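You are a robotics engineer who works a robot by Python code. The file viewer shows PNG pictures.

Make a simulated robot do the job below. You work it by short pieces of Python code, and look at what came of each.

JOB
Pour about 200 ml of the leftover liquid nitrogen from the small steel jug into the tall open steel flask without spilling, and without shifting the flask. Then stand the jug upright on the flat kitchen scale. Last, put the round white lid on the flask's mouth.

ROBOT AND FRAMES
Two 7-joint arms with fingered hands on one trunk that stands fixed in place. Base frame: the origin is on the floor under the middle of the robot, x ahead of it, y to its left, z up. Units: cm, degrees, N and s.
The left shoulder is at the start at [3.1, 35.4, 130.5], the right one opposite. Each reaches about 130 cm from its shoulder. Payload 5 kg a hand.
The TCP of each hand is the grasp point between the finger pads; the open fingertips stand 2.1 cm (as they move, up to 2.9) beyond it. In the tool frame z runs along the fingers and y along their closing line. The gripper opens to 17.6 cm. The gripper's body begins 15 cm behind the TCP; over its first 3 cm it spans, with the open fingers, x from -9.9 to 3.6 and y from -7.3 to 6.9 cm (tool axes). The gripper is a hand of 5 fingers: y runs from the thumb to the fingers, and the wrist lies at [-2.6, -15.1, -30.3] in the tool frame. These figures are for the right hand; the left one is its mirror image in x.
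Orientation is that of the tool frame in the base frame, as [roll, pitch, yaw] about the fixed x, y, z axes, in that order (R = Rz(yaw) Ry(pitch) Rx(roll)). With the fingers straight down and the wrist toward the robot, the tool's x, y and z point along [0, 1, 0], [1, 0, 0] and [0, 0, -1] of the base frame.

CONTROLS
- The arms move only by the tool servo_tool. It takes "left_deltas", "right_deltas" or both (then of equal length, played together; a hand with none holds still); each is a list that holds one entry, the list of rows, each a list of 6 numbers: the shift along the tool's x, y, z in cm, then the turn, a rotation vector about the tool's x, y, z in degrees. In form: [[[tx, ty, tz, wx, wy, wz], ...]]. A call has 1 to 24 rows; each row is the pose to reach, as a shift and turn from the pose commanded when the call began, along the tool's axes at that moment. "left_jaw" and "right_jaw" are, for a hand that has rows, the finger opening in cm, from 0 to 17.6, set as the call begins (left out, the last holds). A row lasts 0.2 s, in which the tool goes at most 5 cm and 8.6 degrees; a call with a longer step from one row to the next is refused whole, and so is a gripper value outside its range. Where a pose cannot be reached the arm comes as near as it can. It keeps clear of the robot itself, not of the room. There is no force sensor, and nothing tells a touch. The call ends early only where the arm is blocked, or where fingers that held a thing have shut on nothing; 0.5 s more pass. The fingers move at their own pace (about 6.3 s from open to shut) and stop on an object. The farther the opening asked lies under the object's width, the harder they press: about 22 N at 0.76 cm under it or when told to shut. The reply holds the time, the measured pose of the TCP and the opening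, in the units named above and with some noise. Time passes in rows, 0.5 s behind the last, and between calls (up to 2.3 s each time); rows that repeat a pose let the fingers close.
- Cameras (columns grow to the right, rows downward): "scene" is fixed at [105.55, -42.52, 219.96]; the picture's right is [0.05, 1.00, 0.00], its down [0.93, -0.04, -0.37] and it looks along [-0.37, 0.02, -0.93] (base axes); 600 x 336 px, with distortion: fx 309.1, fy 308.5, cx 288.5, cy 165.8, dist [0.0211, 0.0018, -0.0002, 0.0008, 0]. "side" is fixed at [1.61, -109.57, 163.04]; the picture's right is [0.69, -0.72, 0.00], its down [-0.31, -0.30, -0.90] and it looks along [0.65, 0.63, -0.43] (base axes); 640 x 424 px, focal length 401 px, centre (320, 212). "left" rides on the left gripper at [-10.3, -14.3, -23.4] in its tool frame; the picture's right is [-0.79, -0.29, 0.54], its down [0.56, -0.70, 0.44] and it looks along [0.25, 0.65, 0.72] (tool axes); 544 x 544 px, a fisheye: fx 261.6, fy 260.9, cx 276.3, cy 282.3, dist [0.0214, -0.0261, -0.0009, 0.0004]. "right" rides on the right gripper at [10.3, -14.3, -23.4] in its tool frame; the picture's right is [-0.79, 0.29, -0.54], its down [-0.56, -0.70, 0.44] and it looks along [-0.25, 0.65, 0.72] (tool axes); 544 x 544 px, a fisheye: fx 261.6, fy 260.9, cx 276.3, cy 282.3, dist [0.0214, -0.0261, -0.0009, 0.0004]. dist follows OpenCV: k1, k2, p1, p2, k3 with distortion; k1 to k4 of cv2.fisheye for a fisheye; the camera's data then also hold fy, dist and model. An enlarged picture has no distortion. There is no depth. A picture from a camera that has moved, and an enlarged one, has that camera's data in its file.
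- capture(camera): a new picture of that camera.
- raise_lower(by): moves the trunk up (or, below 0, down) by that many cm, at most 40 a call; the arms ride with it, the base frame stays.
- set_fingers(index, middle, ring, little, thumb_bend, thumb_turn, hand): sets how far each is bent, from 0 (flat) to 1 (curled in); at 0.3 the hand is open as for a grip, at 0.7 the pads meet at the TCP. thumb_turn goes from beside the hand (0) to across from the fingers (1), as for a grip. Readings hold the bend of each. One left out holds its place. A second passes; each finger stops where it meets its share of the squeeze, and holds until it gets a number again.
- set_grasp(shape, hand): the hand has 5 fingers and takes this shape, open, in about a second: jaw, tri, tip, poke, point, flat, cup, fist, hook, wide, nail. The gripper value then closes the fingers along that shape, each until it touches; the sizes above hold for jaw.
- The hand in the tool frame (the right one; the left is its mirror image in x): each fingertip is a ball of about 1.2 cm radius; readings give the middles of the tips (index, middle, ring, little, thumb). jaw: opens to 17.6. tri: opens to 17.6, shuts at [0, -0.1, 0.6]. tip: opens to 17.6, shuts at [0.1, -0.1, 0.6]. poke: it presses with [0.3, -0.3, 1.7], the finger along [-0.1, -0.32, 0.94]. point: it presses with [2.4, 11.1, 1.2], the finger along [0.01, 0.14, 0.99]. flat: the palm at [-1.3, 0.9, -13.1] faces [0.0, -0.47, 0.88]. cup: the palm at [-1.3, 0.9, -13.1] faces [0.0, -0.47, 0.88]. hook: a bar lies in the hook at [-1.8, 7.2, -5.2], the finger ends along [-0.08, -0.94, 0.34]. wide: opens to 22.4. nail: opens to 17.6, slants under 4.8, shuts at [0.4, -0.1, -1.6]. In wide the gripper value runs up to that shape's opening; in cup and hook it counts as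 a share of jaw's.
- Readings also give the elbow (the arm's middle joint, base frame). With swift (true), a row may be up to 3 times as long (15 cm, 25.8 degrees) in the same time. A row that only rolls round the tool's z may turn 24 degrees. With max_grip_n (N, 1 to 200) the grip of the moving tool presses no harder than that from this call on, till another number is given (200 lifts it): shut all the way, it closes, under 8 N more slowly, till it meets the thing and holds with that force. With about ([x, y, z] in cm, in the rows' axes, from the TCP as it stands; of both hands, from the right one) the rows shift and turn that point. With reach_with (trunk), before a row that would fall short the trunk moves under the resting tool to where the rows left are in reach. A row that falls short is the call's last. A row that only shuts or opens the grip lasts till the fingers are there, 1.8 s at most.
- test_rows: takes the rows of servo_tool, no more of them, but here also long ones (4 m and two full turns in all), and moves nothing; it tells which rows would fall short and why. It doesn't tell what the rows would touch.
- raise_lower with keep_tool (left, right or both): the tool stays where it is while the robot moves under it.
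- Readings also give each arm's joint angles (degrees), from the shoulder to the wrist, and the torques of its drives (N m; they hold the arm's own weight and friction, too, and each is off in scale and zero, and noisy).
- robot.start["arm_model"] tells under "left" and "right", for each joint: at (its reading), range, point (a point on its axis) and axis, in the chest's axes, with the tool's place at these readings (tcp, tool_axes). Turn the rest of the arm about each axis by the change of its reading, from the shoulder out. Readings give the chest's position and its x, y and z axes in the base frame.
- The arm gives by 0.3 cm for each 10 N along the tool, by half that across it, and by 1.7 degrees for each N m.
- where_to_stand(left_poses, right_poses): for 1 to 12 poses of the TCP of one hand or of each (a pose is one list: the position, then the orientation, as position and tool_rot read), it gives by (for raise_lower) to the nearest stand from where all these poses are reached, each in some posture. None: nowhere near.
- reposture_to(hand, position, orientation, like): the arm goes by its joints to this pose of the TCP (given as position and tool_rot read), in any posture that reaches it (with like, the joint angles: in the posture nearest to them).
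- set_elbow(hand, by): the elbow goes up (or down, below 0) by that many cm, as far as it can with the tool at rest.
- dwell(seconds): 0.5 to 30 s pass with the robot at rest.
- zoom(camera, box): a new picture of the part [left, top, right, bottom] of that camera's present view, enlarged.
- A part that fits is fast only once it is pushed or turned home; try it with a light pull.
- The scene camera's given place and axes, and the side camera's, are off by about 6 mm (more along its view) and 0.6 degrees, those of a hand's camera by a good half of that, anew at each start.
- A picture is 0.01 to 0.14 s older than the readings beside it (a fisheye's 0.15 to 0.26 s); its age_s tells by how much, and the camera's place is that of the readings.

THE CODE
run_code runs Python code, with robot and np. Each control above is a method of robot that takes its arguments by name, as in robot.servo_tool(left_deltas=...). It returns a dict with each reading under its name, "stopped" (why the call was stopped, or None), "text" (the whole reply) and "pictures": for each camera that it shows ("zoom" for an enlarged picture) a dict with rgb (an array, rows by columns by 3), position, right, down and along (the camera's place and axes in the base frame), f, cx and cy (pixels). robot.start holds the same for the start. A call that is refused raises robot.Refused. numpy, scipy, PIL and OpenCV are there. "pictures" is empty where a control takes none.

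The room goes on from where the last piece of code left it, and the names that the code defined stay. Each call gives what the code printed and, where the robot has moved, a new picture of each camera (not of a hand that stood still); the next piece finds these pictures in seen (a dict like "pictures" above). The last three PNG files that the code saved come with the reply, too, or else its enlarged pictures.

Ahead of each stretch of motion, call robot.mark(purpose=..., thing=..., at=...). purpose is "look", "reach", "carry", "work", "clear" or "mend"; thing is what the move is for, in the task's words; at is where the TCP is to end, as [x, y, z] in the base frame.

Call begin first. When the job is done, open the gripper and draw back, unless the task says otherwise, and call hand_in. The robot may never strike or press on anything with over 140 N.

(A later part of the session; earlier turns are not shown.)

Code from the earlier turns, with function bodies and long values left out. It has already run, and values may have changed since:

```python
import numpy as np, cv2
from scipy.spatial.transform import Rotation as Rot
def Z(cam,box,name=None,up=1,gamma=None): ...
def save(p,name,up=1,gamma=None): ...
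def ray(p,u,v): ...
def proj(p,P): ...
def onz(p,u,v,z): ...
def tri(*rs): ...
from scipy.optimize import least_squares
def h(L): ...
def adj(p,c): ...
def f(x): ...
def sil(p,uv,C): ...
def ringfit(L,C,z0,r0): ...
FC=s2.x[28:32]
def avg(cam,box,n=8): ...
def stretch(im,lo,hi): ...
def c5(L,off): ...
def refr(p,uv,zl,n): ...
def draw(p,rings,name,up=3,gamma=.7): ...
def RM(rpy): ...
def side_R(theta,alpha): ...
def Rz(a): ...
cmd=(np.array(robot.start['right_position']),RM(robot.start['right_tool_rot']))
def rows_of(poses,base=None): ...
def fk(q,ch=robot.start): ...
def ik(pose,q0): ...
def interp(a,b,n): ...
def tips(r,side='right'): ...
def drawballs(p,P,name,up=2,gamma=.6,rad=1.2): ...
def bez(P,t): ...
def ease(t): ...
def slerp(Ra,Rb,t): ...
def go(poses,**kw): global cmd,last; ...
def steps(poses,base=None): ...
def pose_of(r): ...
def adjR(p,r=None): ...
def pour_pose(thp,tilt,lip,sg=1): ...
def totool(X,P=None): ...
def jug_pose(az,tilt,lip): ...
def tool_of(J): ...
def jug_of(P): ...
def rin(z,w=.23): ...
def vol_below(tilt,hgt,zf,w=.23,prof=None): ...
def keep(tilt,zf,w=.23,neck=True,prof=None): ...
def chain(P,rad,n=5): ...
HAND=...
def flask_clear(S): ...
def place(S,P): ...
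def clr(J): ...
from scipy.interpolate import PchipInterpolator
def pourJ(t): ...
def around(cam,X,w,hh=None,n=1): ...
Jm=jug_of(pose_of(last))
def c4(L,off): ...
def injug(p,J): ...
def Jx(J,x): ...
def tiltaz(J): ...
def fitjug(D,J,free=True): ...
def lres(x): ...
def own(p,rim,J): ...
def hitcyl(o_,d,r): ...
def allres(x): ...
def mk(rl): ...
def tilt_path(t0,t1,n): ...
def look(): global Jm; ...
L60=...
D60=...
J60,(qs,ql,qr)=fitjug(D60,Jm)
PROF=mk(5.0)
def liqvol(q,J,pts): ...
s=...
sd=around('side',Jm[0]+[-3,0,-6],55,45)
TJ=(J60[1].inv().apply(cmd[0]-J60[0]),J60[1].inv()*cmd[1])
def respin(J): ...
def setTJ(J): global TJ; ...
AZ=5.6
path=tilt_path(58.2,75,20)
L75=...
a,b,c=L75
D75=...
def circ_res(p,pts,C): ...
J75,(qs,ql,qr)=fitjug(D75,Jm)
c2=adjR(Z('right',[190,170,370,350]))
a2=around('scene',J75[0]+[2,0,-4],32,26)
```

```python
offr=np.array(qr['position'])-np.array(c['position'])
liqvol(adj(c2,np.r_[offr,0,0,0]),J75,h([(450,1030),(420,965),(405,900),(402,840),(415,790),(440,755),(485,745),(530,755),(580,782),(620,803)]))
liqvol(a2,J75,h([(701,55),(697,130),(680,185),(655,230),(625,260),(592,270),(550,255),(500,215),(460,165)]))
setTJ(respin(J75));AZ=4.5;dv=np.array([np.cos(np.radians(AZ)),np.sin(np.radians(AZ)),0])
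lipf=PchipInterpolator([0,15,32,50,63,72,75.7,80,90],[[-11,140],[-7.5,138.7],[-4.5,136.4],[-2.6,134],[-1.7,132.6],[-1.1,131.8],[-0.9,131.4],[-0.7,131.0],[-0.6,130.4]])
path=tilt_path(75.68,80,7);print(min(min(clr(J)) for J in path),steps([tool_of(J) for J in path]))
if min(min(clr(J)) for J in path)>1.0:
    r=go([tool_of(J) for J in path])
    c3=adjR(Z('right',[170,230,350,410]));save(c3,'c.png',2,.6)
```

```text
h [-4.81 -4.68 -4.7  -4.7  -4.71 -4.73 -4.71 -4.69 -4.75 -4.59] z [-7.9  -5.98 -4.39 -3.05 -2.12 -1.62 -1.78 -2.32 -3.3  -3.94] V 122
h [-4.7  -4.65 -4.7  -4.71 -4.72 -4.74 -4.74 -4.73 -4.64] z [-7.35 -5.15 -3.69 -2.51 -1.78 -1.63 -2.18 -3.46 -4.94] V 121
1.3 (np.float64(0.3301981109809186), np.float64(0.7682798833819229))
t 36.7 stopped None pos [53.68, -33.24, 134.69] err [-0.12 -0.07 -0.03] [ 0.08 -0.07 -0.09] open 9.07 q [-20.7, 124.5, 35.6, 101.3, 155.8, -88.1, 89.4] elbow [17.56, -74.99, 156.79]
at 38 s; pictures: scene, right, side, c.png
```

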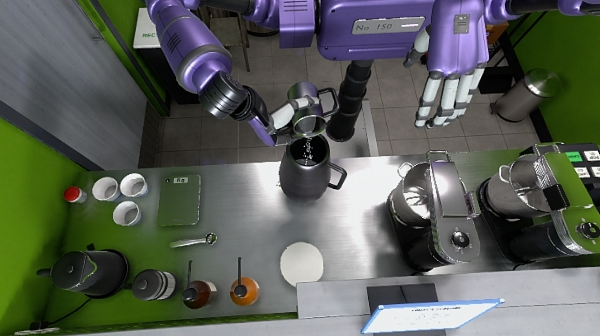

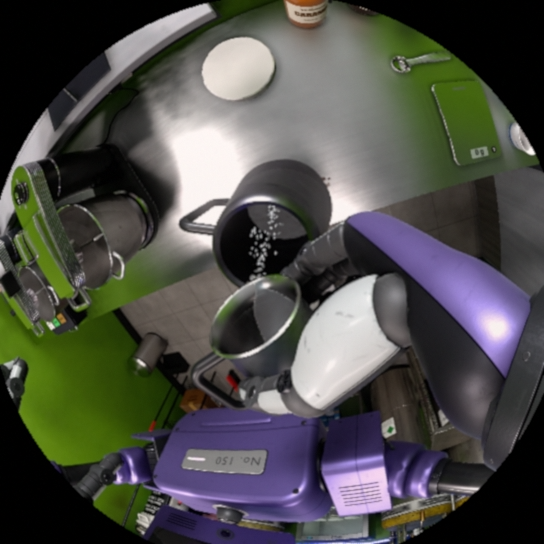

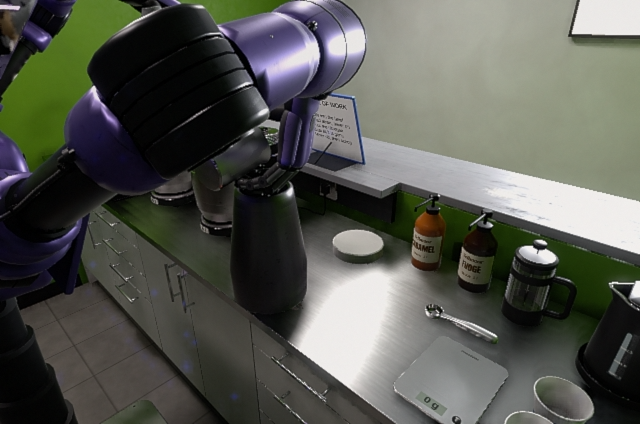

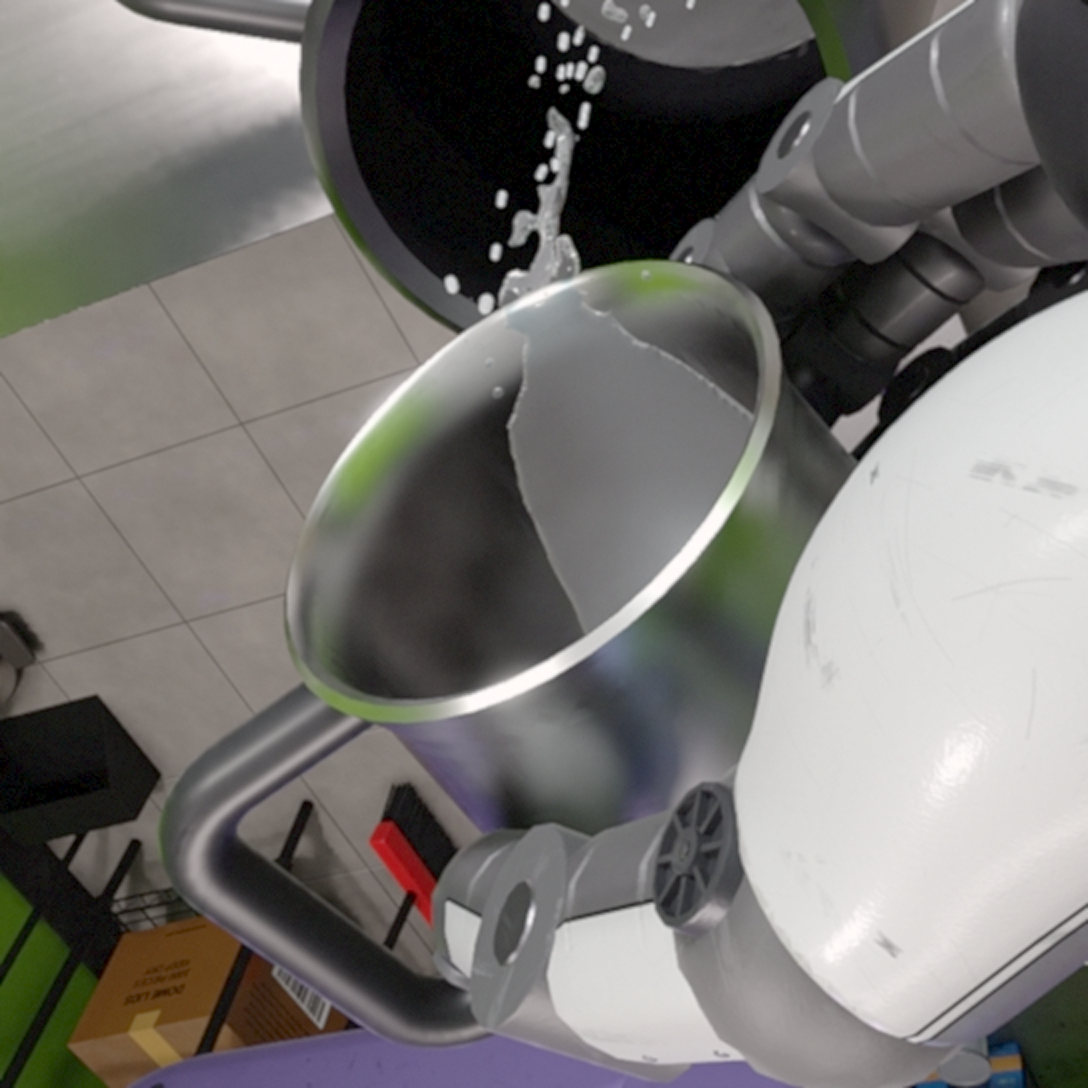

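```python
J80=jug_of(cmd)
liqvol(adj(c3,np.r_[offr,0,0,0]),J80,h([(583,630),(552,565),(523,500),(510,430),(600,313),(660,353),(720,390),(750,414)]))
path=tilt_path(80,81.6,3)
r=go([tool_of(J) for J in path])
c4_=adjR(Z('right',[170,230,350,410]));save(c4_,'a.png',2,.6)
r=robot.dwell(seconds=1.5);last=r;print(r['time_s'],r['right_position'],r['right_tool_rot'])
c5_=adjR(Z('right',[170,230,350,410]));save(c5_,'b.png',2,.6)
```

```text
h [-4.25 -4.25 -4.17 -4.19 -4.83 -4.43 -4.43 -4.44] z [-7.69 -5.72 -3.81 -2.1  -0.77 -1.87 -3.18 -3.97] V 105
t 41.9 stopped None pos [53.78, -33.26, 134.65] err [-0.16 -0.1  -0.1 ] [-0.03  0.03  0.22] open 9.07 q [-21.7, 125.4, 35.6, 100.2, 156.7, -89.1, 89.4] elbow [18.51, -74.6, 157.25]
44.7 [53.77, -33.24, 134.66] [-108.6, -0.7, 28.5]
at 45 s; pictures: scene, right, side, a.png, b.png
```

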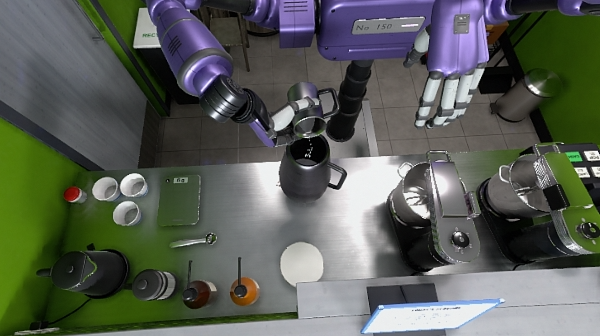

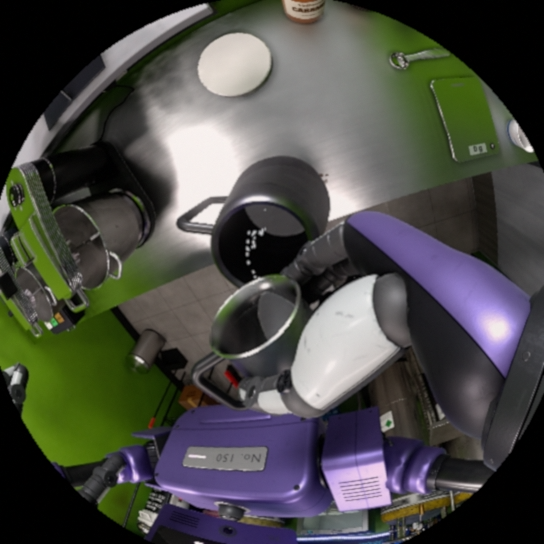

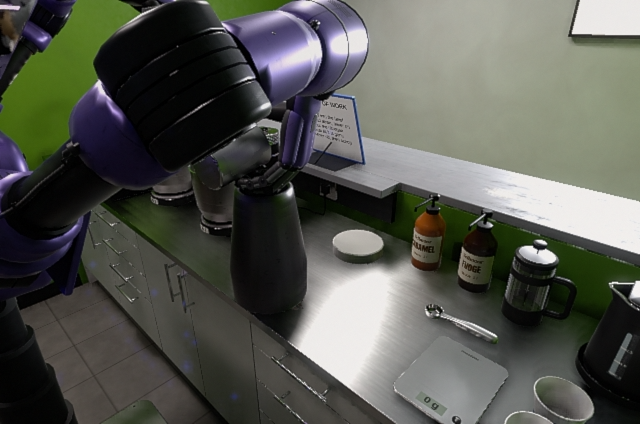

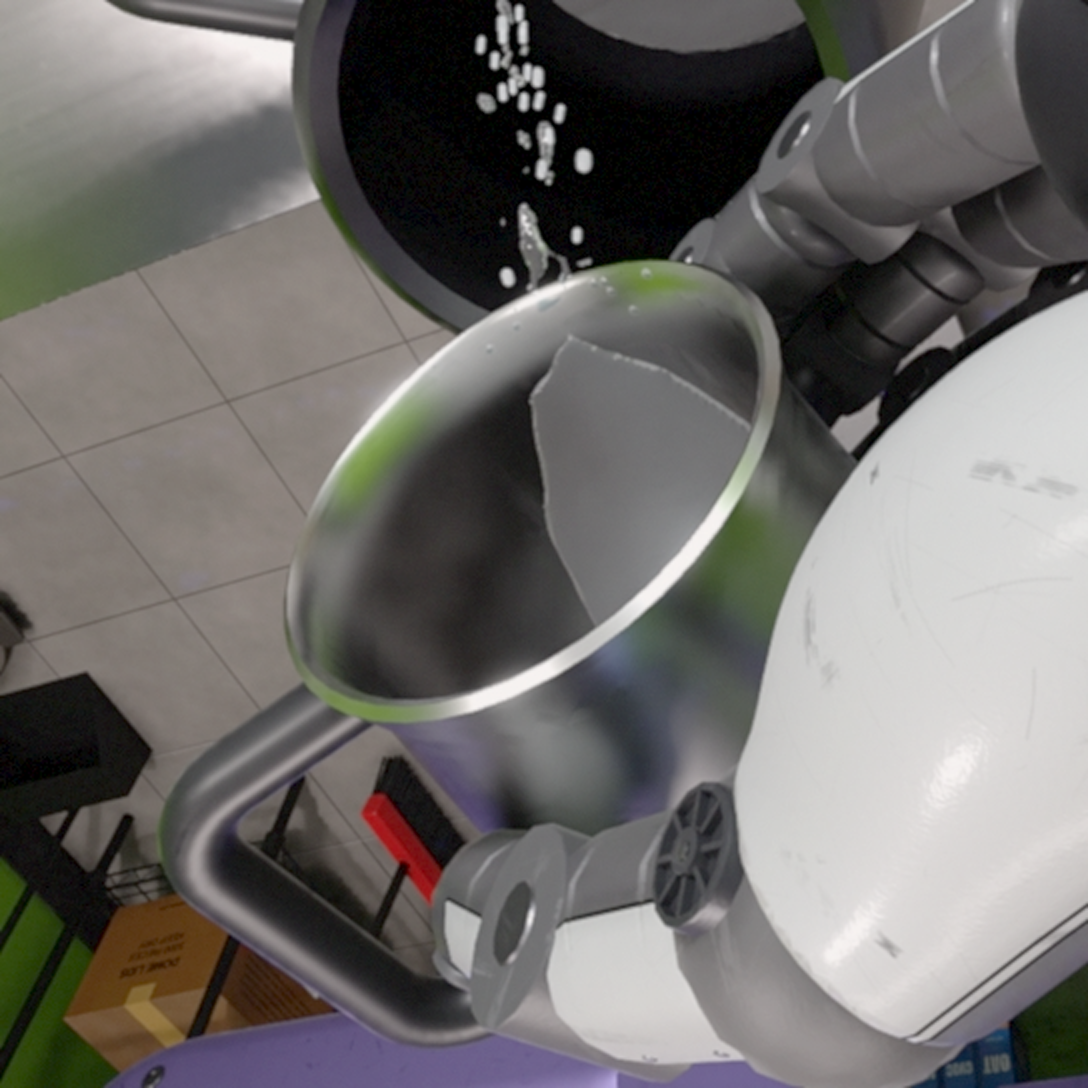

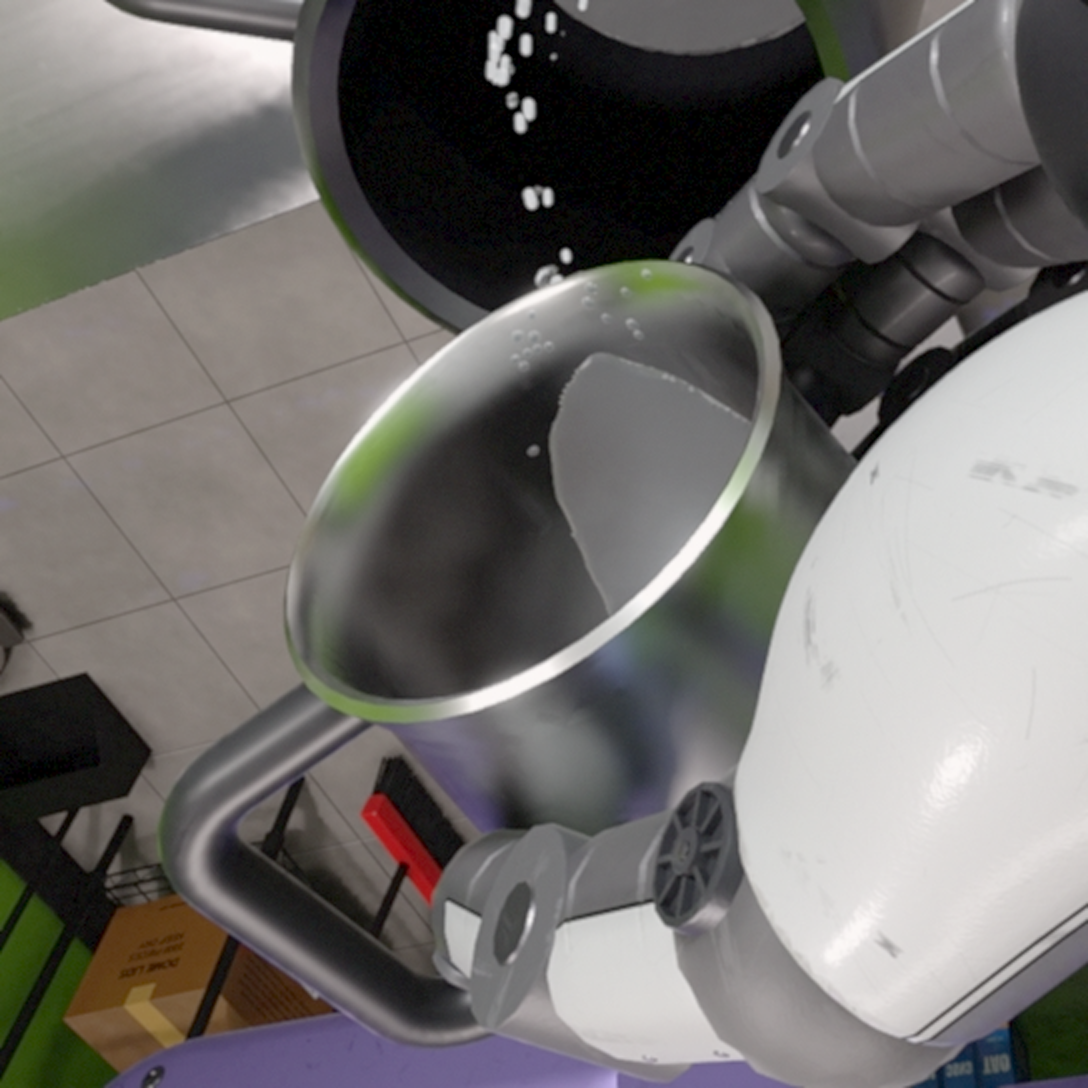

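```python
J81=jug_of(cmd)
def liqvol(q,J,pts):
    t=tiltaz(J)[0];n=J[1].inv().apply([0,0,1]);qq=injug(q,J);hs=[];zs=[]
    for uv in pts:
        o_,d=ray(qq,*uv);s0=-o_[2]/d[2];X=o_+d*np.linspace(s0+1.5,s0+20,4000)[:,None]
        k=np.argmax((np.hypot(X[:,0],X[:,1])>PROF(X[:,2],0))|(X[:,2]<-13.9));hs.append(X[k]@n);zs.append(X[k,2])
    V_=vol_below(t,np.median(hs),-13.9,prof=PROF);print('h',np.array(hs),'z',np.array(zs),'V',round(V_));return V_
liqvol(adj(c4_,np.r_[offr,0,0,0]),J81,h([(593,620),(565,565),(545,510),(536,440),(533,397),(660,370),(720,405)]))
Vb=liqvol(adj(c5_,np.r_[offr,0,0,0]),J81,h([(607,610),(580,550),(556,490),(551,440),(563,395),(670,376),(730,409)]))
if Vb<74:
    lipf=PchipInterpolator([0,15,32,50,63,72,75.7,80,90],[[-9,141],[-6,140],[-3,137.6],[-1.5,134.6],[-1.0,132.9],[-0.8,131.9],[-0.75,131.5],[-0.7,131.0],[-0.6,130.4]])
    path=tilt_path(81.6,34,16);mc=min(min(clr(J)) for J in path);print(mc,steps([tool_of(J) for J in path]))
    if mc>1.0:
        r=go([tool_of(J) for J in path]);Lb=look()
        pb_s=around('scene',Jm[0]+[0,1.5,0],30,24,3);save(stretch(pb_s['rgb'][30:310,140:500],10,170),'a.png',4)
```

```text
h [-4.43 -4.42 -4.44 -4.49 -4.48 -4.5  -4.46] z [-7.75 -6.   -4.44 -2.71 -1.7  -2.23 -3.5 ] V 76
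h [-4.71 -4.7  -4.64 -4.64 -4.66 -4.53 -4.4 ] z [-7.88 -6.   -4.21 -2.97 -2.06 -2.48 -3.65] V 62
1.3 (np.float64(0.2882256252367994), np.float64(3.7071289062500123))
t 52.3 stopped None pos [50.5, -33.53, 136.03] err [-0.18 -0.12 -0.01] [-0.26  0.25 -0.08] open 9.01 q [3.8, 96.3, 34.8, 127.5, 124.2, -69.5, 93.3] elbow [5.94, -84.75, 137.98]
at 52 s; pictures: scene, right, side, b.png, c.png, a.png
```

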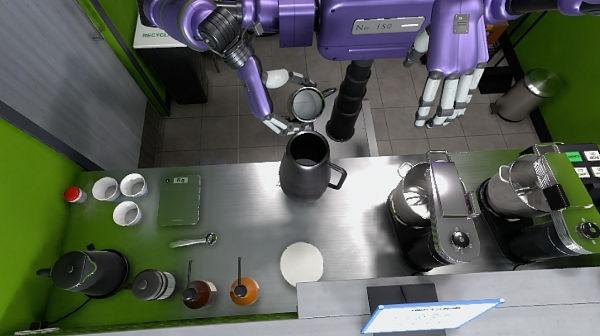

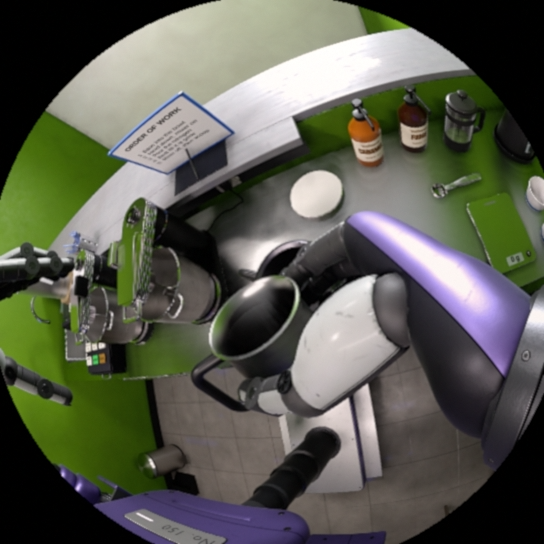

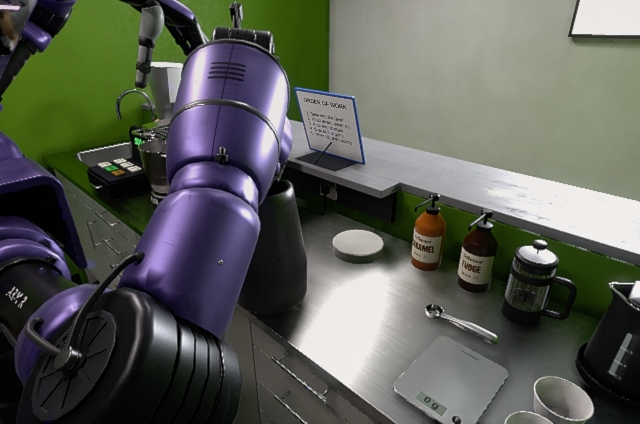

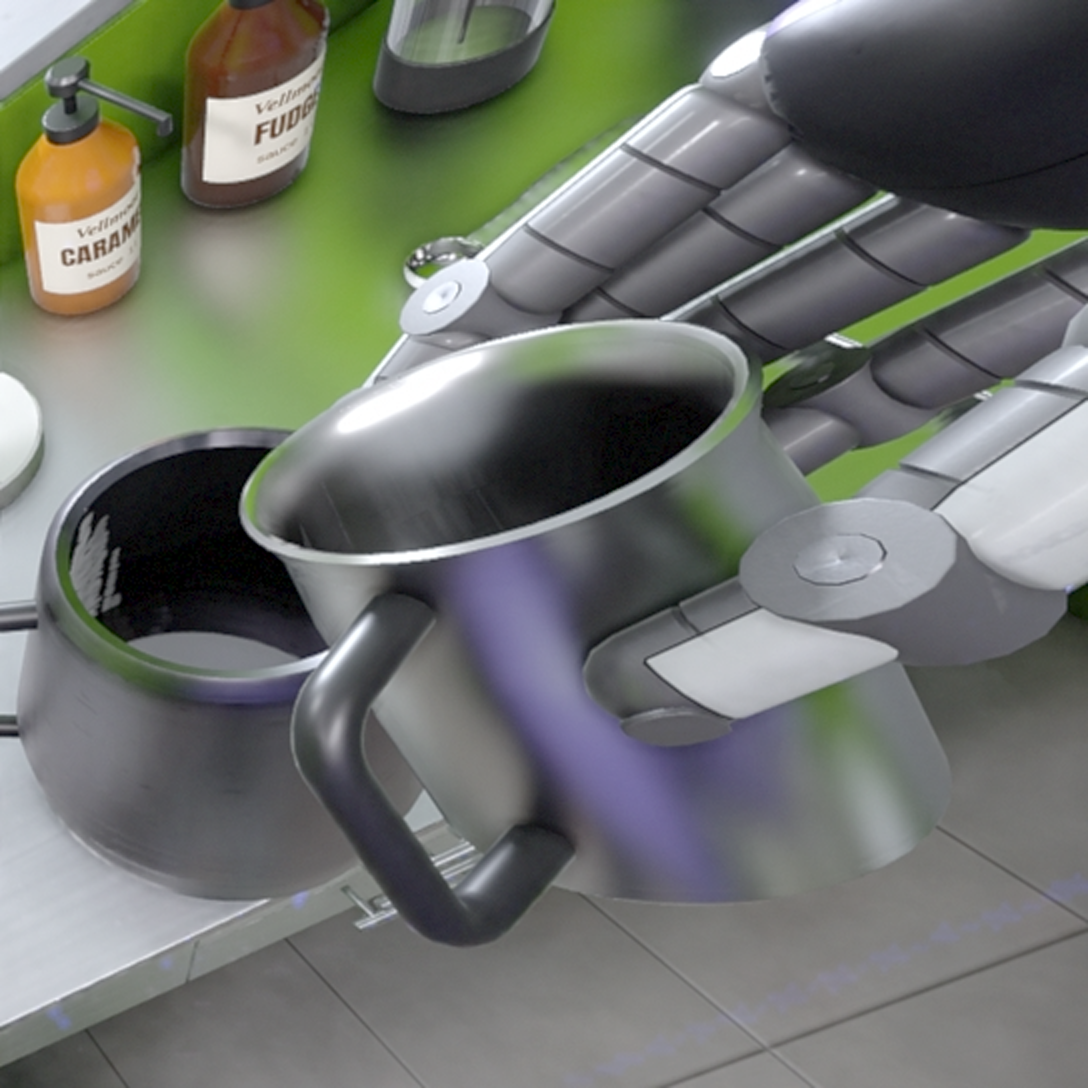

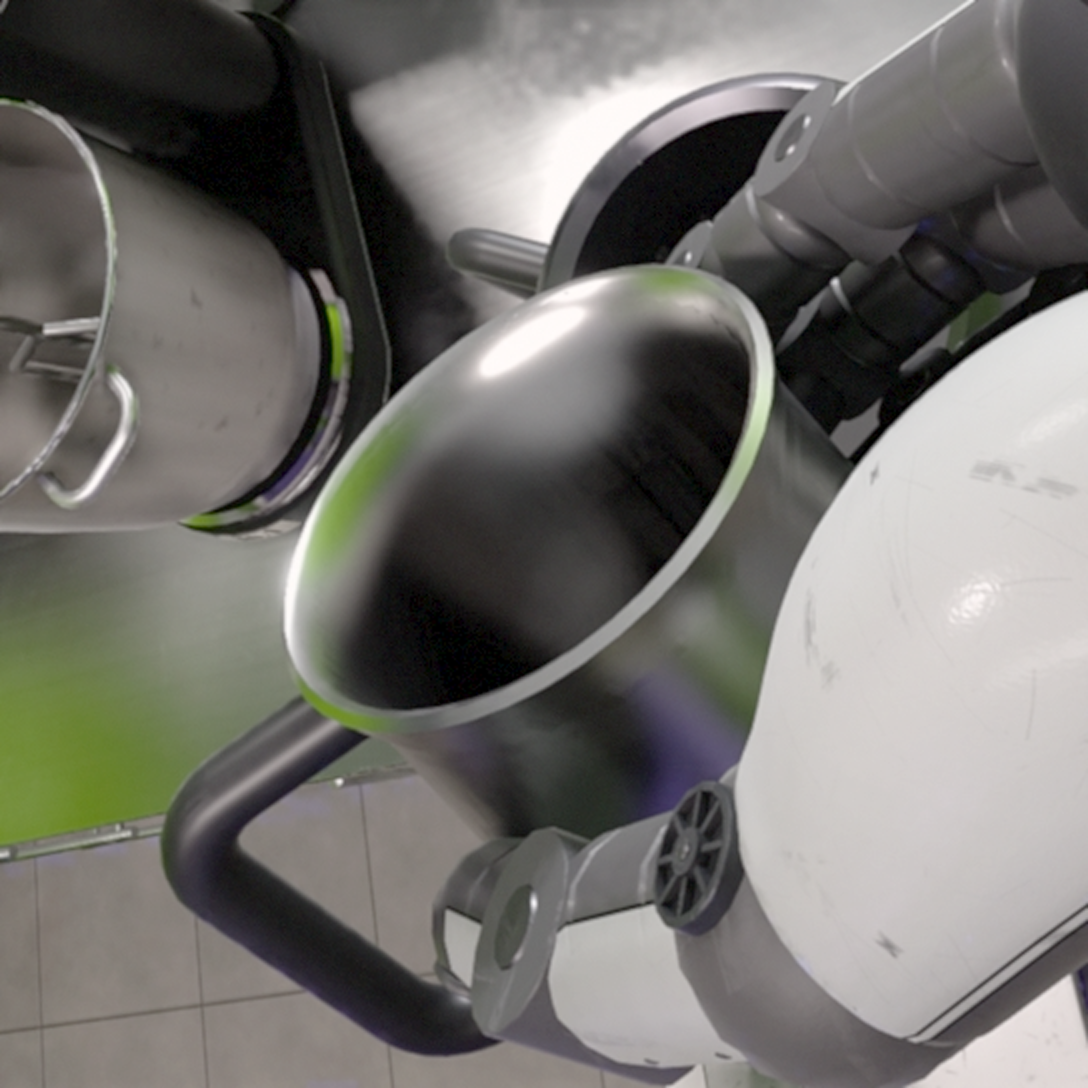

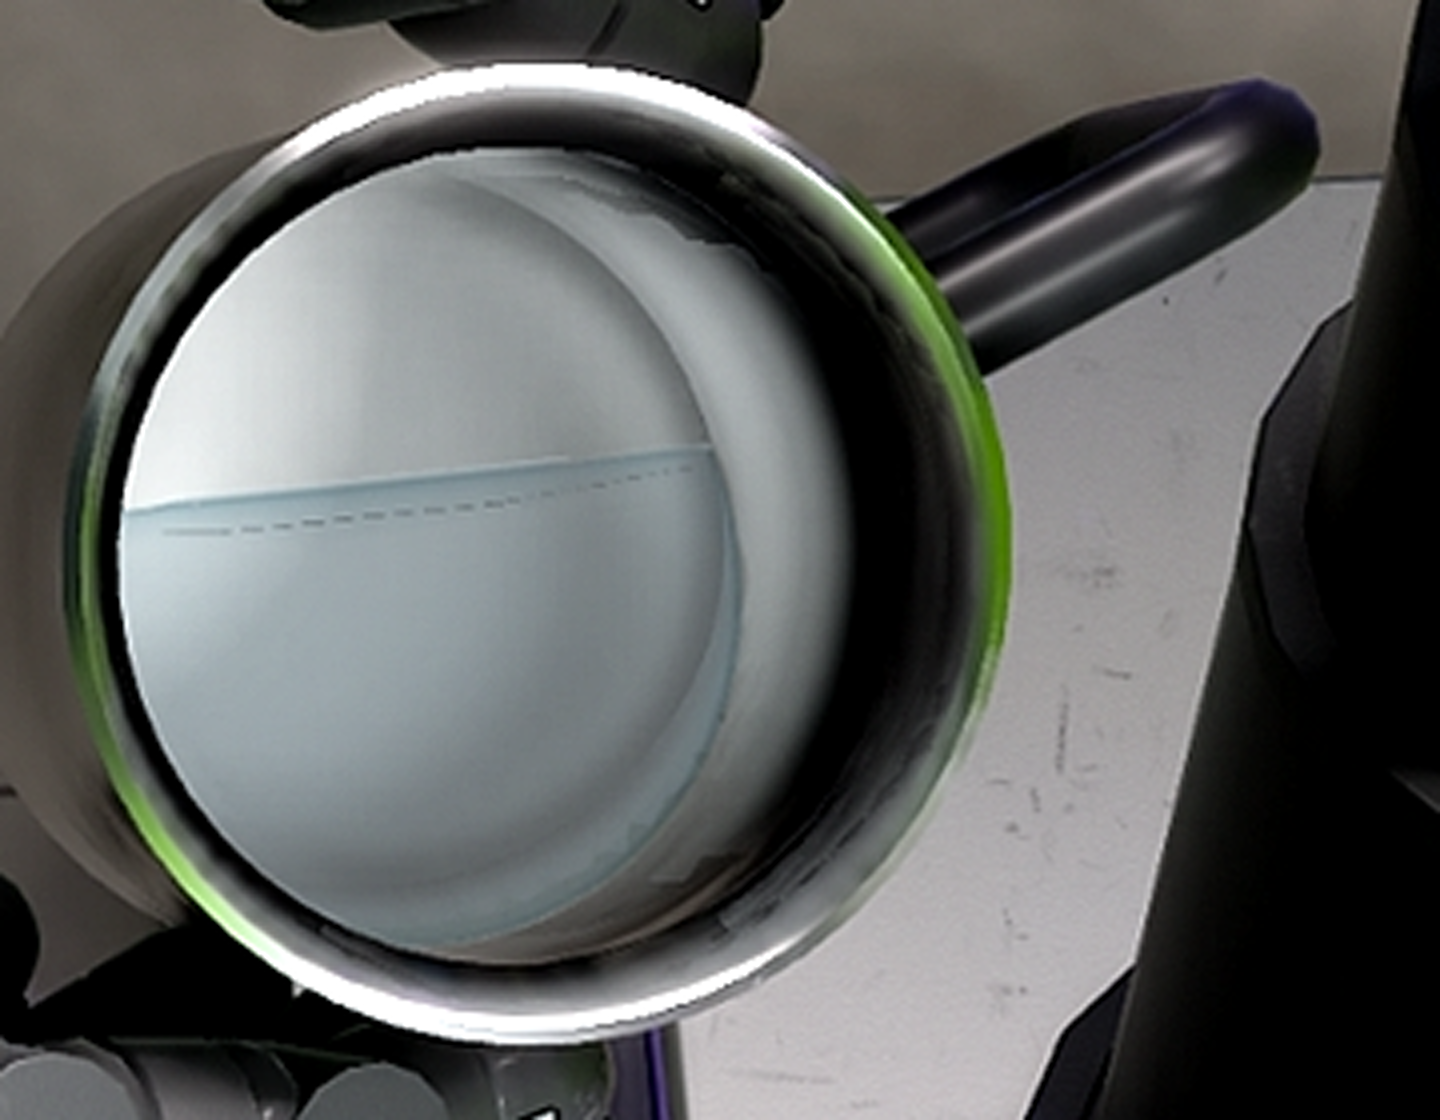

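```python
a,b,c=Lb;o=(140,30)
Db=dict(rim=[(pb_s,c4([(60,560),(85,400),(150,272),(270,148),(400,83),(545,62),(700,88),(820,162),(920,265),(985,390),(1014,545),(990,720),(910,862),(790,968),(660,1028),(520,1046),(360,1012),(225,935),(125,805),(75,690)],o)),
(b,h([(239,512),(258,468),(315,417),(400,374),(510,335),(630,319),(710,329),(752,355),(763,392),(735,432),(670,478),(580,520),(470,551),(360,566),(285,556),(250,536)])),
(c,h([(283,615),(302,535),(362,430),(450,345),(550,287),(650,264),(720,278),(763,320),(778,380),(760,462),(715,542),(640,622),(540,692),(430,729),(370,733),(315,703)]))],
base=[(pb_s,c4([(260,146),(130,215),(40,295),(15,790),(80,860),(150,912)],o)),(b,h([(570,890),(650,902),(760,899),(860,877),(925,840),(950,790),(430,800),(470,843)]))])
print(Jm[0],tiltaz(Jm))
Jb,(qs,ql,qr)=fitjug(Db,Jm)
q=injug(qs,Jb);fl,e=ringfit([(q,c4([(470,183),(550,222),(620,285),(680,365),(710,435)],o))],np.zeros(2),-13.9,4.7);print('dry floor',fl,e)
print('floor z for r=4.69',np.array([hitcyl(*ray(q,*uv),4.69)[2] for uv in c4([(470,183),(550,222),(620,285),(680,365),(710,435)],o)]))
liqvol(qs,Jb,c4([(135,511),(300,487),(450,472),(600,456),(690,446)],o))
Z('scene',[250,110,370,220],'a.png',2,.8);
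```

```text
[ 52.8  -33.89 140.19] (np.float64(34.0), np.float64(4.5))
fit [ 52.95 -33.74 140.46] (np.float64(34.45), np.float64(6.9)) d [ 0.15  0.15  0.27 -1.35  0.43] offs [-0.11 -0.02 -0.19  0.11 -0.19  0.08  0.    0.24  0.07] rms 1.04
dry floor [-14.77   4.78] 0.3827129074050318
floor z for r=4.69 [-13.47 -13.89 -14.38 -14.22 -14.16]
h [-10.93 -10.93 -10.98 -11.03 -11.05] z [-13.9 -13.9 -13.9 -13.9 -13.9] V 70
at 52 s; pictures: a.png
```

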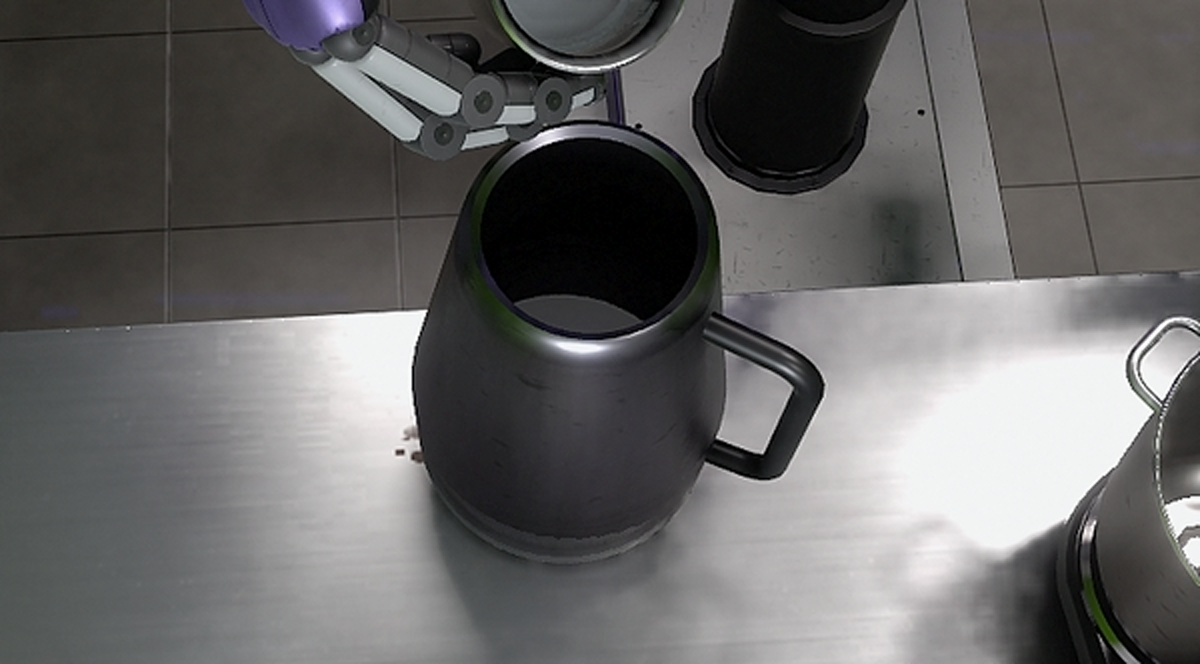

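```python
setTJ(respin(Jb))
SC=np.array([66.5,-86.8,93.2])
zt=TJ[1].apply([0,0,1]);az_s=62-np.degrees(np.arctan2(zt[1],zt[0]));print(az_s,zt)
Jset=(SC+[0,0,14.9],Rz(az_s));Jov=(Jset[0]+[0,0,2.5],Jset[1])
CUPS=np.array([[72,-105.8],[60,-104.9],[61.1,-116.2]])
def cupclr(S):
    r=np.linalg.norm(S[:,None,:2]-CUPS[None],axis=2);return (np.hypot(np.maximum(r-5.2,0),np.maximum(S[:,2:3]-97.9,0))-S[:,3:4]).min()
S=place(HAND,tool_of(Jset));print('cups',cupclr(S),'lowest',(S[:,2]-S[:,3]).min())
Js=jug_of(cmd)
Bj=[Js[0],Js[0]+[-1,-24,6],Jov[0]+[0,0,24],Jov[0]]
N=24
carry=[(bez(Bj,ease(t)),slerp(Js[1],Jov[1],ease(t/.7))) for t in np.linspace(0,1,N+1)[1:]]
cp=[tool_of(J) for J in carry]
mc=min(min(clr(J)) for J in carry);print(steps(cp),mc)
t=robot.test_rows(right_deltas=[rows_of(cp[:-1]+[tool_of(Jset)])])['text'];print(t)
if 'every row' in t and mc>2.5 and cupclr(S)>2:
    robot.mark(purpose='carry',thing='small steel jug onto the flat kitchen scale',at=list(map(float,tool_of(Jset)[0])))
    r=go(cp);Jm=jug_of(cmd)
    a=around('scene',Jm[0]+[0,0,-6],40,32,1);save(a,'a.png',2,.7)
    b=around('side',Jm[0]+[0,0,-10],75,70);save(b,'b.png',2,.7)
    c=adjR(Z('right',[170,230,350,410]));save(c,'c.png',2,.6)
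```

```text
-9.459852254465432 [ 0.29  0.87 -0.4 ]
cups 1.067555139167735 lowest 95.93213624235801
(np.float64(4.623602530679662), np.float64(3.391095044940611)) 3.4
every row is in reach
right fingertips at the last pose, as now bent (base frame): [[72.4, -88.1, 103.9], [72.1, -89.4, 101.1], [71.2, -90.9, 98.8], [69.5, -93.4, 97.2], [61.8, -83.0, 103.0]]
at 52 s; pictures: scene, side
```

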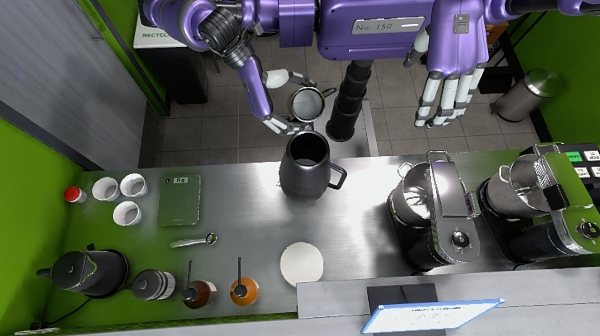

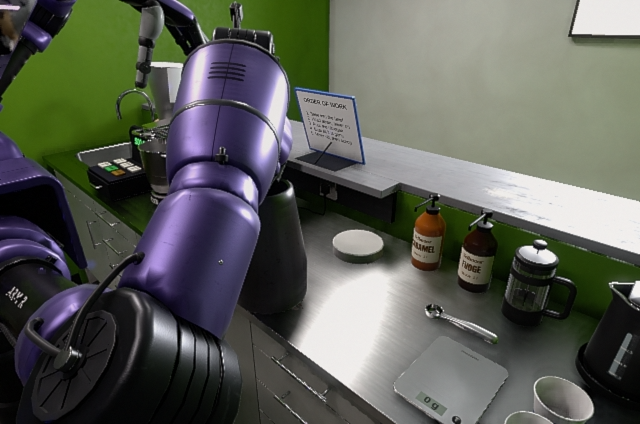

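```python
for yy in(-86.8,-85.8):
  for th in(20,30,40,50,58,62,75,86):
    J=(np.array([66.5,yy,108.1]),Rz(th-np.degrees(np.arctan2(zt[1],zt[0]))));S=place(HAND,tool_of(J))
    k=np.argmin([cupclr(S[i:i+1]) for i in range(len(S))]);print(yy,th,round(cupclr(S),1),HAND[k],S[k])
```

```text
-86.8 20 1.2 [-7.9  6.8 -8.5  1.8] [ 59.42 -97.08  99.35   1.8 ]
-86.8 30 0.4 [-7.9  6.8 -8.5  1.8] [ 61.31 -98.15  99.35   1.8 ]
-86.8 40 0.3 [ -8.03   5.97 -10.     1.78] [ 61.74 -99.17  99.83   1.78]
-86.8 50 0.5 [ -8.03   5.97 -10.     1.78] [ 63.96 -99.81  99.83   1.78]
-86.8 58 0.8 [ -8.15   5.15 -11.5    1.75] [  64.34 -100.8   100.32    1.75]
-86.8 62 1.1 [-7.9  6.8 -8.5  1.8] [ 68.12 -99.18  99.35   1.8 ]
-86.8 75 0.6 [ -8.03   5.97 -10.     1.78] [ 69.69 -99.66  99.83   1.78]
-86.8 86 0.7 [ -8.15   5.15 -11.5    1.75] [  71.17 -100.18  100.32    1.75]
-85.8 20 2.1 [-7.9  6.8 -8.5  1.8] [ 59.42 -96.08  99.35   1.8 ]
-85.8 30 1.2 [-7.9  6.8 -8.5  1.8] [ 61.31 -97.15  99.35   1.8 ]
-85.8 40 0.8 [ -8.03   5.97 -10.     1.78] [ 61.74 -98.17  99.83   1.78]
-85.8 50 0.8 [ -8.15   5.15 -11.5    1.75] [ 62.41 -99.37 100.32   1.75]
-85.8 58 1.1 [ -8.15   5.15 -11.5    1.75] [ 64.34 -99.8  100.32   1.75]
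-85.8 62 1.2 [ -8.28   4.33 -13.     1.72] [  63.92 -100.79  100.81    1.72]
-85.8 75 1.2 [ -8.15   5.15 -11.5    1.75] [ 68.53 -99.82 100.32   1.75]
-85.8 86 1.1 [ -8.15   5.15 -11.5    1.75] [ 71.17 -99.18 100.32   1.75]
at 52 s; pictures: none, as the robot has not moved
```

```python
SC=np.array([66.5,-86.0,93.2])
Jset=(SC+[0,0,14.9],Rz(az_s));Jov=(Jset[0]+[0,0,2.5],Jset[1])
Bj=[Js[0],Js[0]+[-1,-24,6],Jov[0]+[0,0,24],Jov[0]]
carry=[(bez(Bj,ease(t)),slerp(Js[1],Jov[1],ease(t/.7))) for t in np.linspace(0,1,N+1)[1:]]
cp=[tool_of(J) for J in carry]
robot.mark(purpose='carry',thing='small steel jug onto the flat kitchen scale',at=list(map(float,tool_of(Jset)[0])))
r=go(cp);Jm=jug_of(cmd)
a=around('scene',Jm[0]+[0,-4,-6],40,32,1);save(a,'a.png',2,.7)
b=around('side',Jm[0]+[0,0,-10],75,70);save(b,'b.png',2,.7)
c=adjR(Z('right',[170,230,350,410]));save(c,'c.png',2,.6)
```

```text
t 58.1 stopped None pos [66.82, -85.49, 105.66] err [-0.45  0.03 -0.03] [-0.05  0.33 -0.24] open 9.0 q [5.4, 47.7, 44.7, 80.2, 94.1, -75.7, 18.7] elbow [7.27, -74.06, 98.97]
at 58 s; pictures: scene, right, side, a.png, b.png, c.png
```

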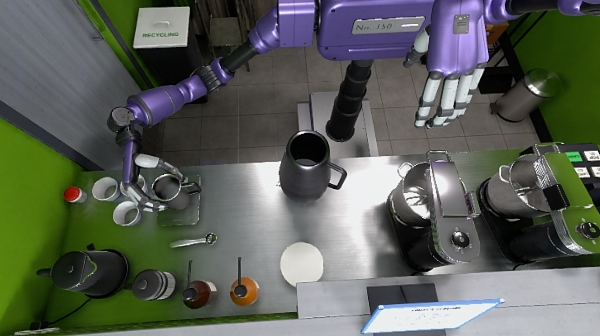

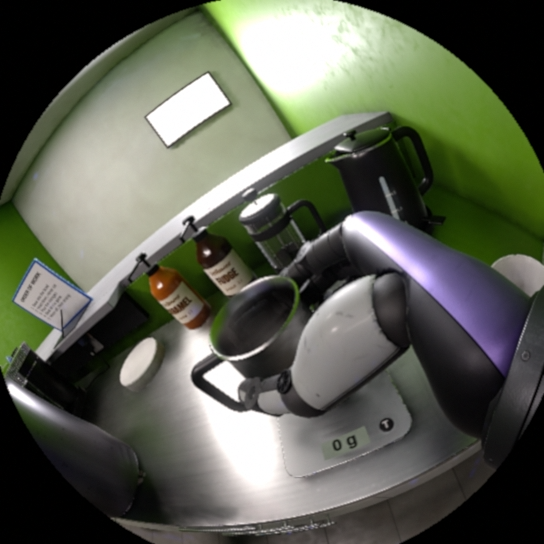

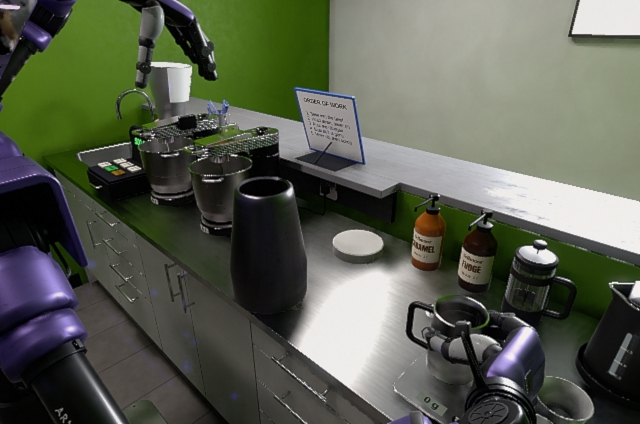

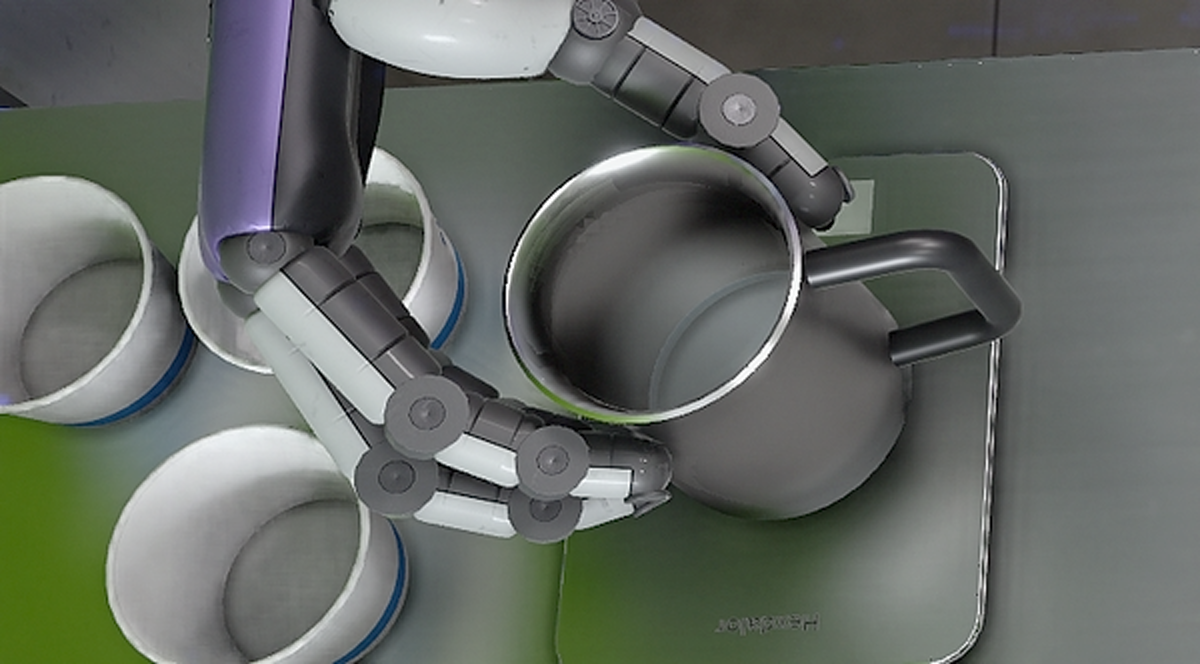

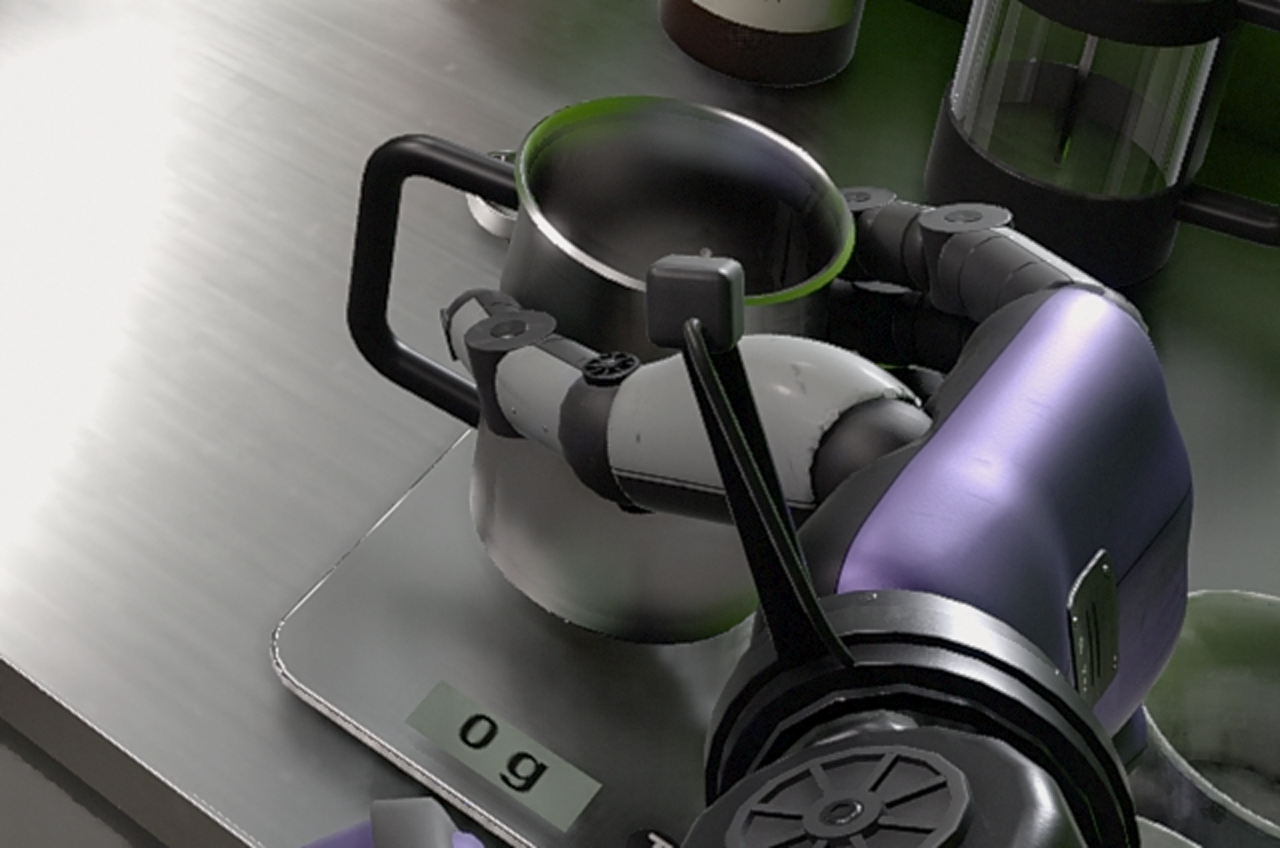

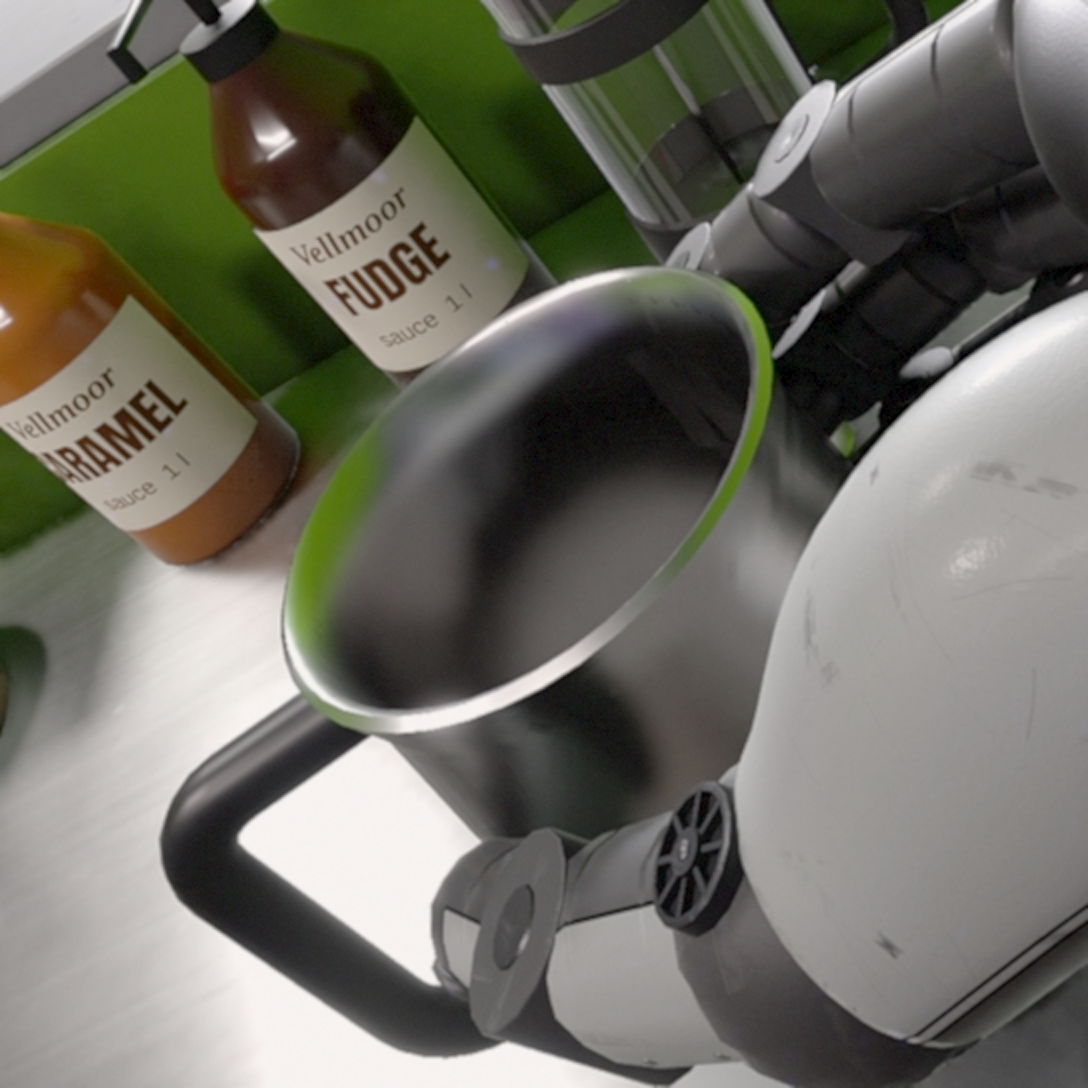

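```python
Do=dict(rim=[(a,h([(502,300),(520,232),(570,175),(630,149),(690,144),(750,163),(790,205),(806,260),(792,325),(750,380),(690,414),(630,424),(560,403),(517,358)])),
(b,h([(514,175),(530,130),(575,103),(640,96),(720,110),(790,145),(838,190),(856,235),(840,275),(790,301),(630,288),(570,254),(530,213)])),
(c,h([(282,617),(301,537),(361,432),(449,347),(549,289),(649,266),(719,280),(761,322),(775,382),(757,464),(713,544),(638,624),(538,694),(429,731),(369,735),(314,705)]))],
base=[(a,h([(700,504),(765,520),(830,503),(880,462)])),(b,h([(490,555),(540,603),(600,632),(670,644),(730,633)]))])
print(Jm[0]);Jo,_=fitjug(Do,Jm)
ax=Jo[1].apply([0,0,1]);base=Jo[0]-14.9*ax;print('base',base)
if tiltaz(Jo)[0]<2.5 and abs(base[2]-95.7)<0.8:
    setTJ(Jo)
    Rup=Rot.from_rotvec(np.cross(ax,[0,0,1]))*Jo[1]
    Jd=(np.r_[base[:2],93.2+14.9-0.1],Rup)
    P=[tool_of((Jo[0]+(Jd[0]-Jo[0])*s,slerp(Jo[1],Jd[1],min(1,s*1.5)))) for s in(.15,.4,.65,.83,.94,1)]
    r=go(P);print(r['right_fingertips'])
    b=around('side',Jd[0]+[0,0,-10],75,70);save(b,'b.png',2,.7)
    c=adjR(Z('right',[170,230,430,490]));save(c,'c.png',2,.6)
```

```text
[ 66.5 -86.  110.6]
fit [ 66.27 -85.96 110.73] (np.float64(0.21), np.float64(92.9)) d [-0.23  0.04  0.13 -0.2  -0.04] offs [-0.09 -0.14 -0.03 -0.02  0.03 -0.01  0.11  0.1   0.04] rms 1.11
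base [ 66.27 -86.01  95.83]
t 59.4 stopped None pos [66.93, -85.82, 103.06] err [-0.34 -0.26  0.09] [-0.21  0.2  -0.22] open 9.0 q [5.5, 46.5, 44.2, 78.5, 94.1, -75.2, 16.2] elbow [7.53, -73.34, 98.23]
[[1.01, 5.62, 0.76], [-2.03, 5.99, 0.6], [-4.77, 5.74, 0.02], [-7.39, 5.5, -2.07], [0.04, -6.23, 0.59]]
at 59 s; pictures: scene, right, side, b.png, c.png
```

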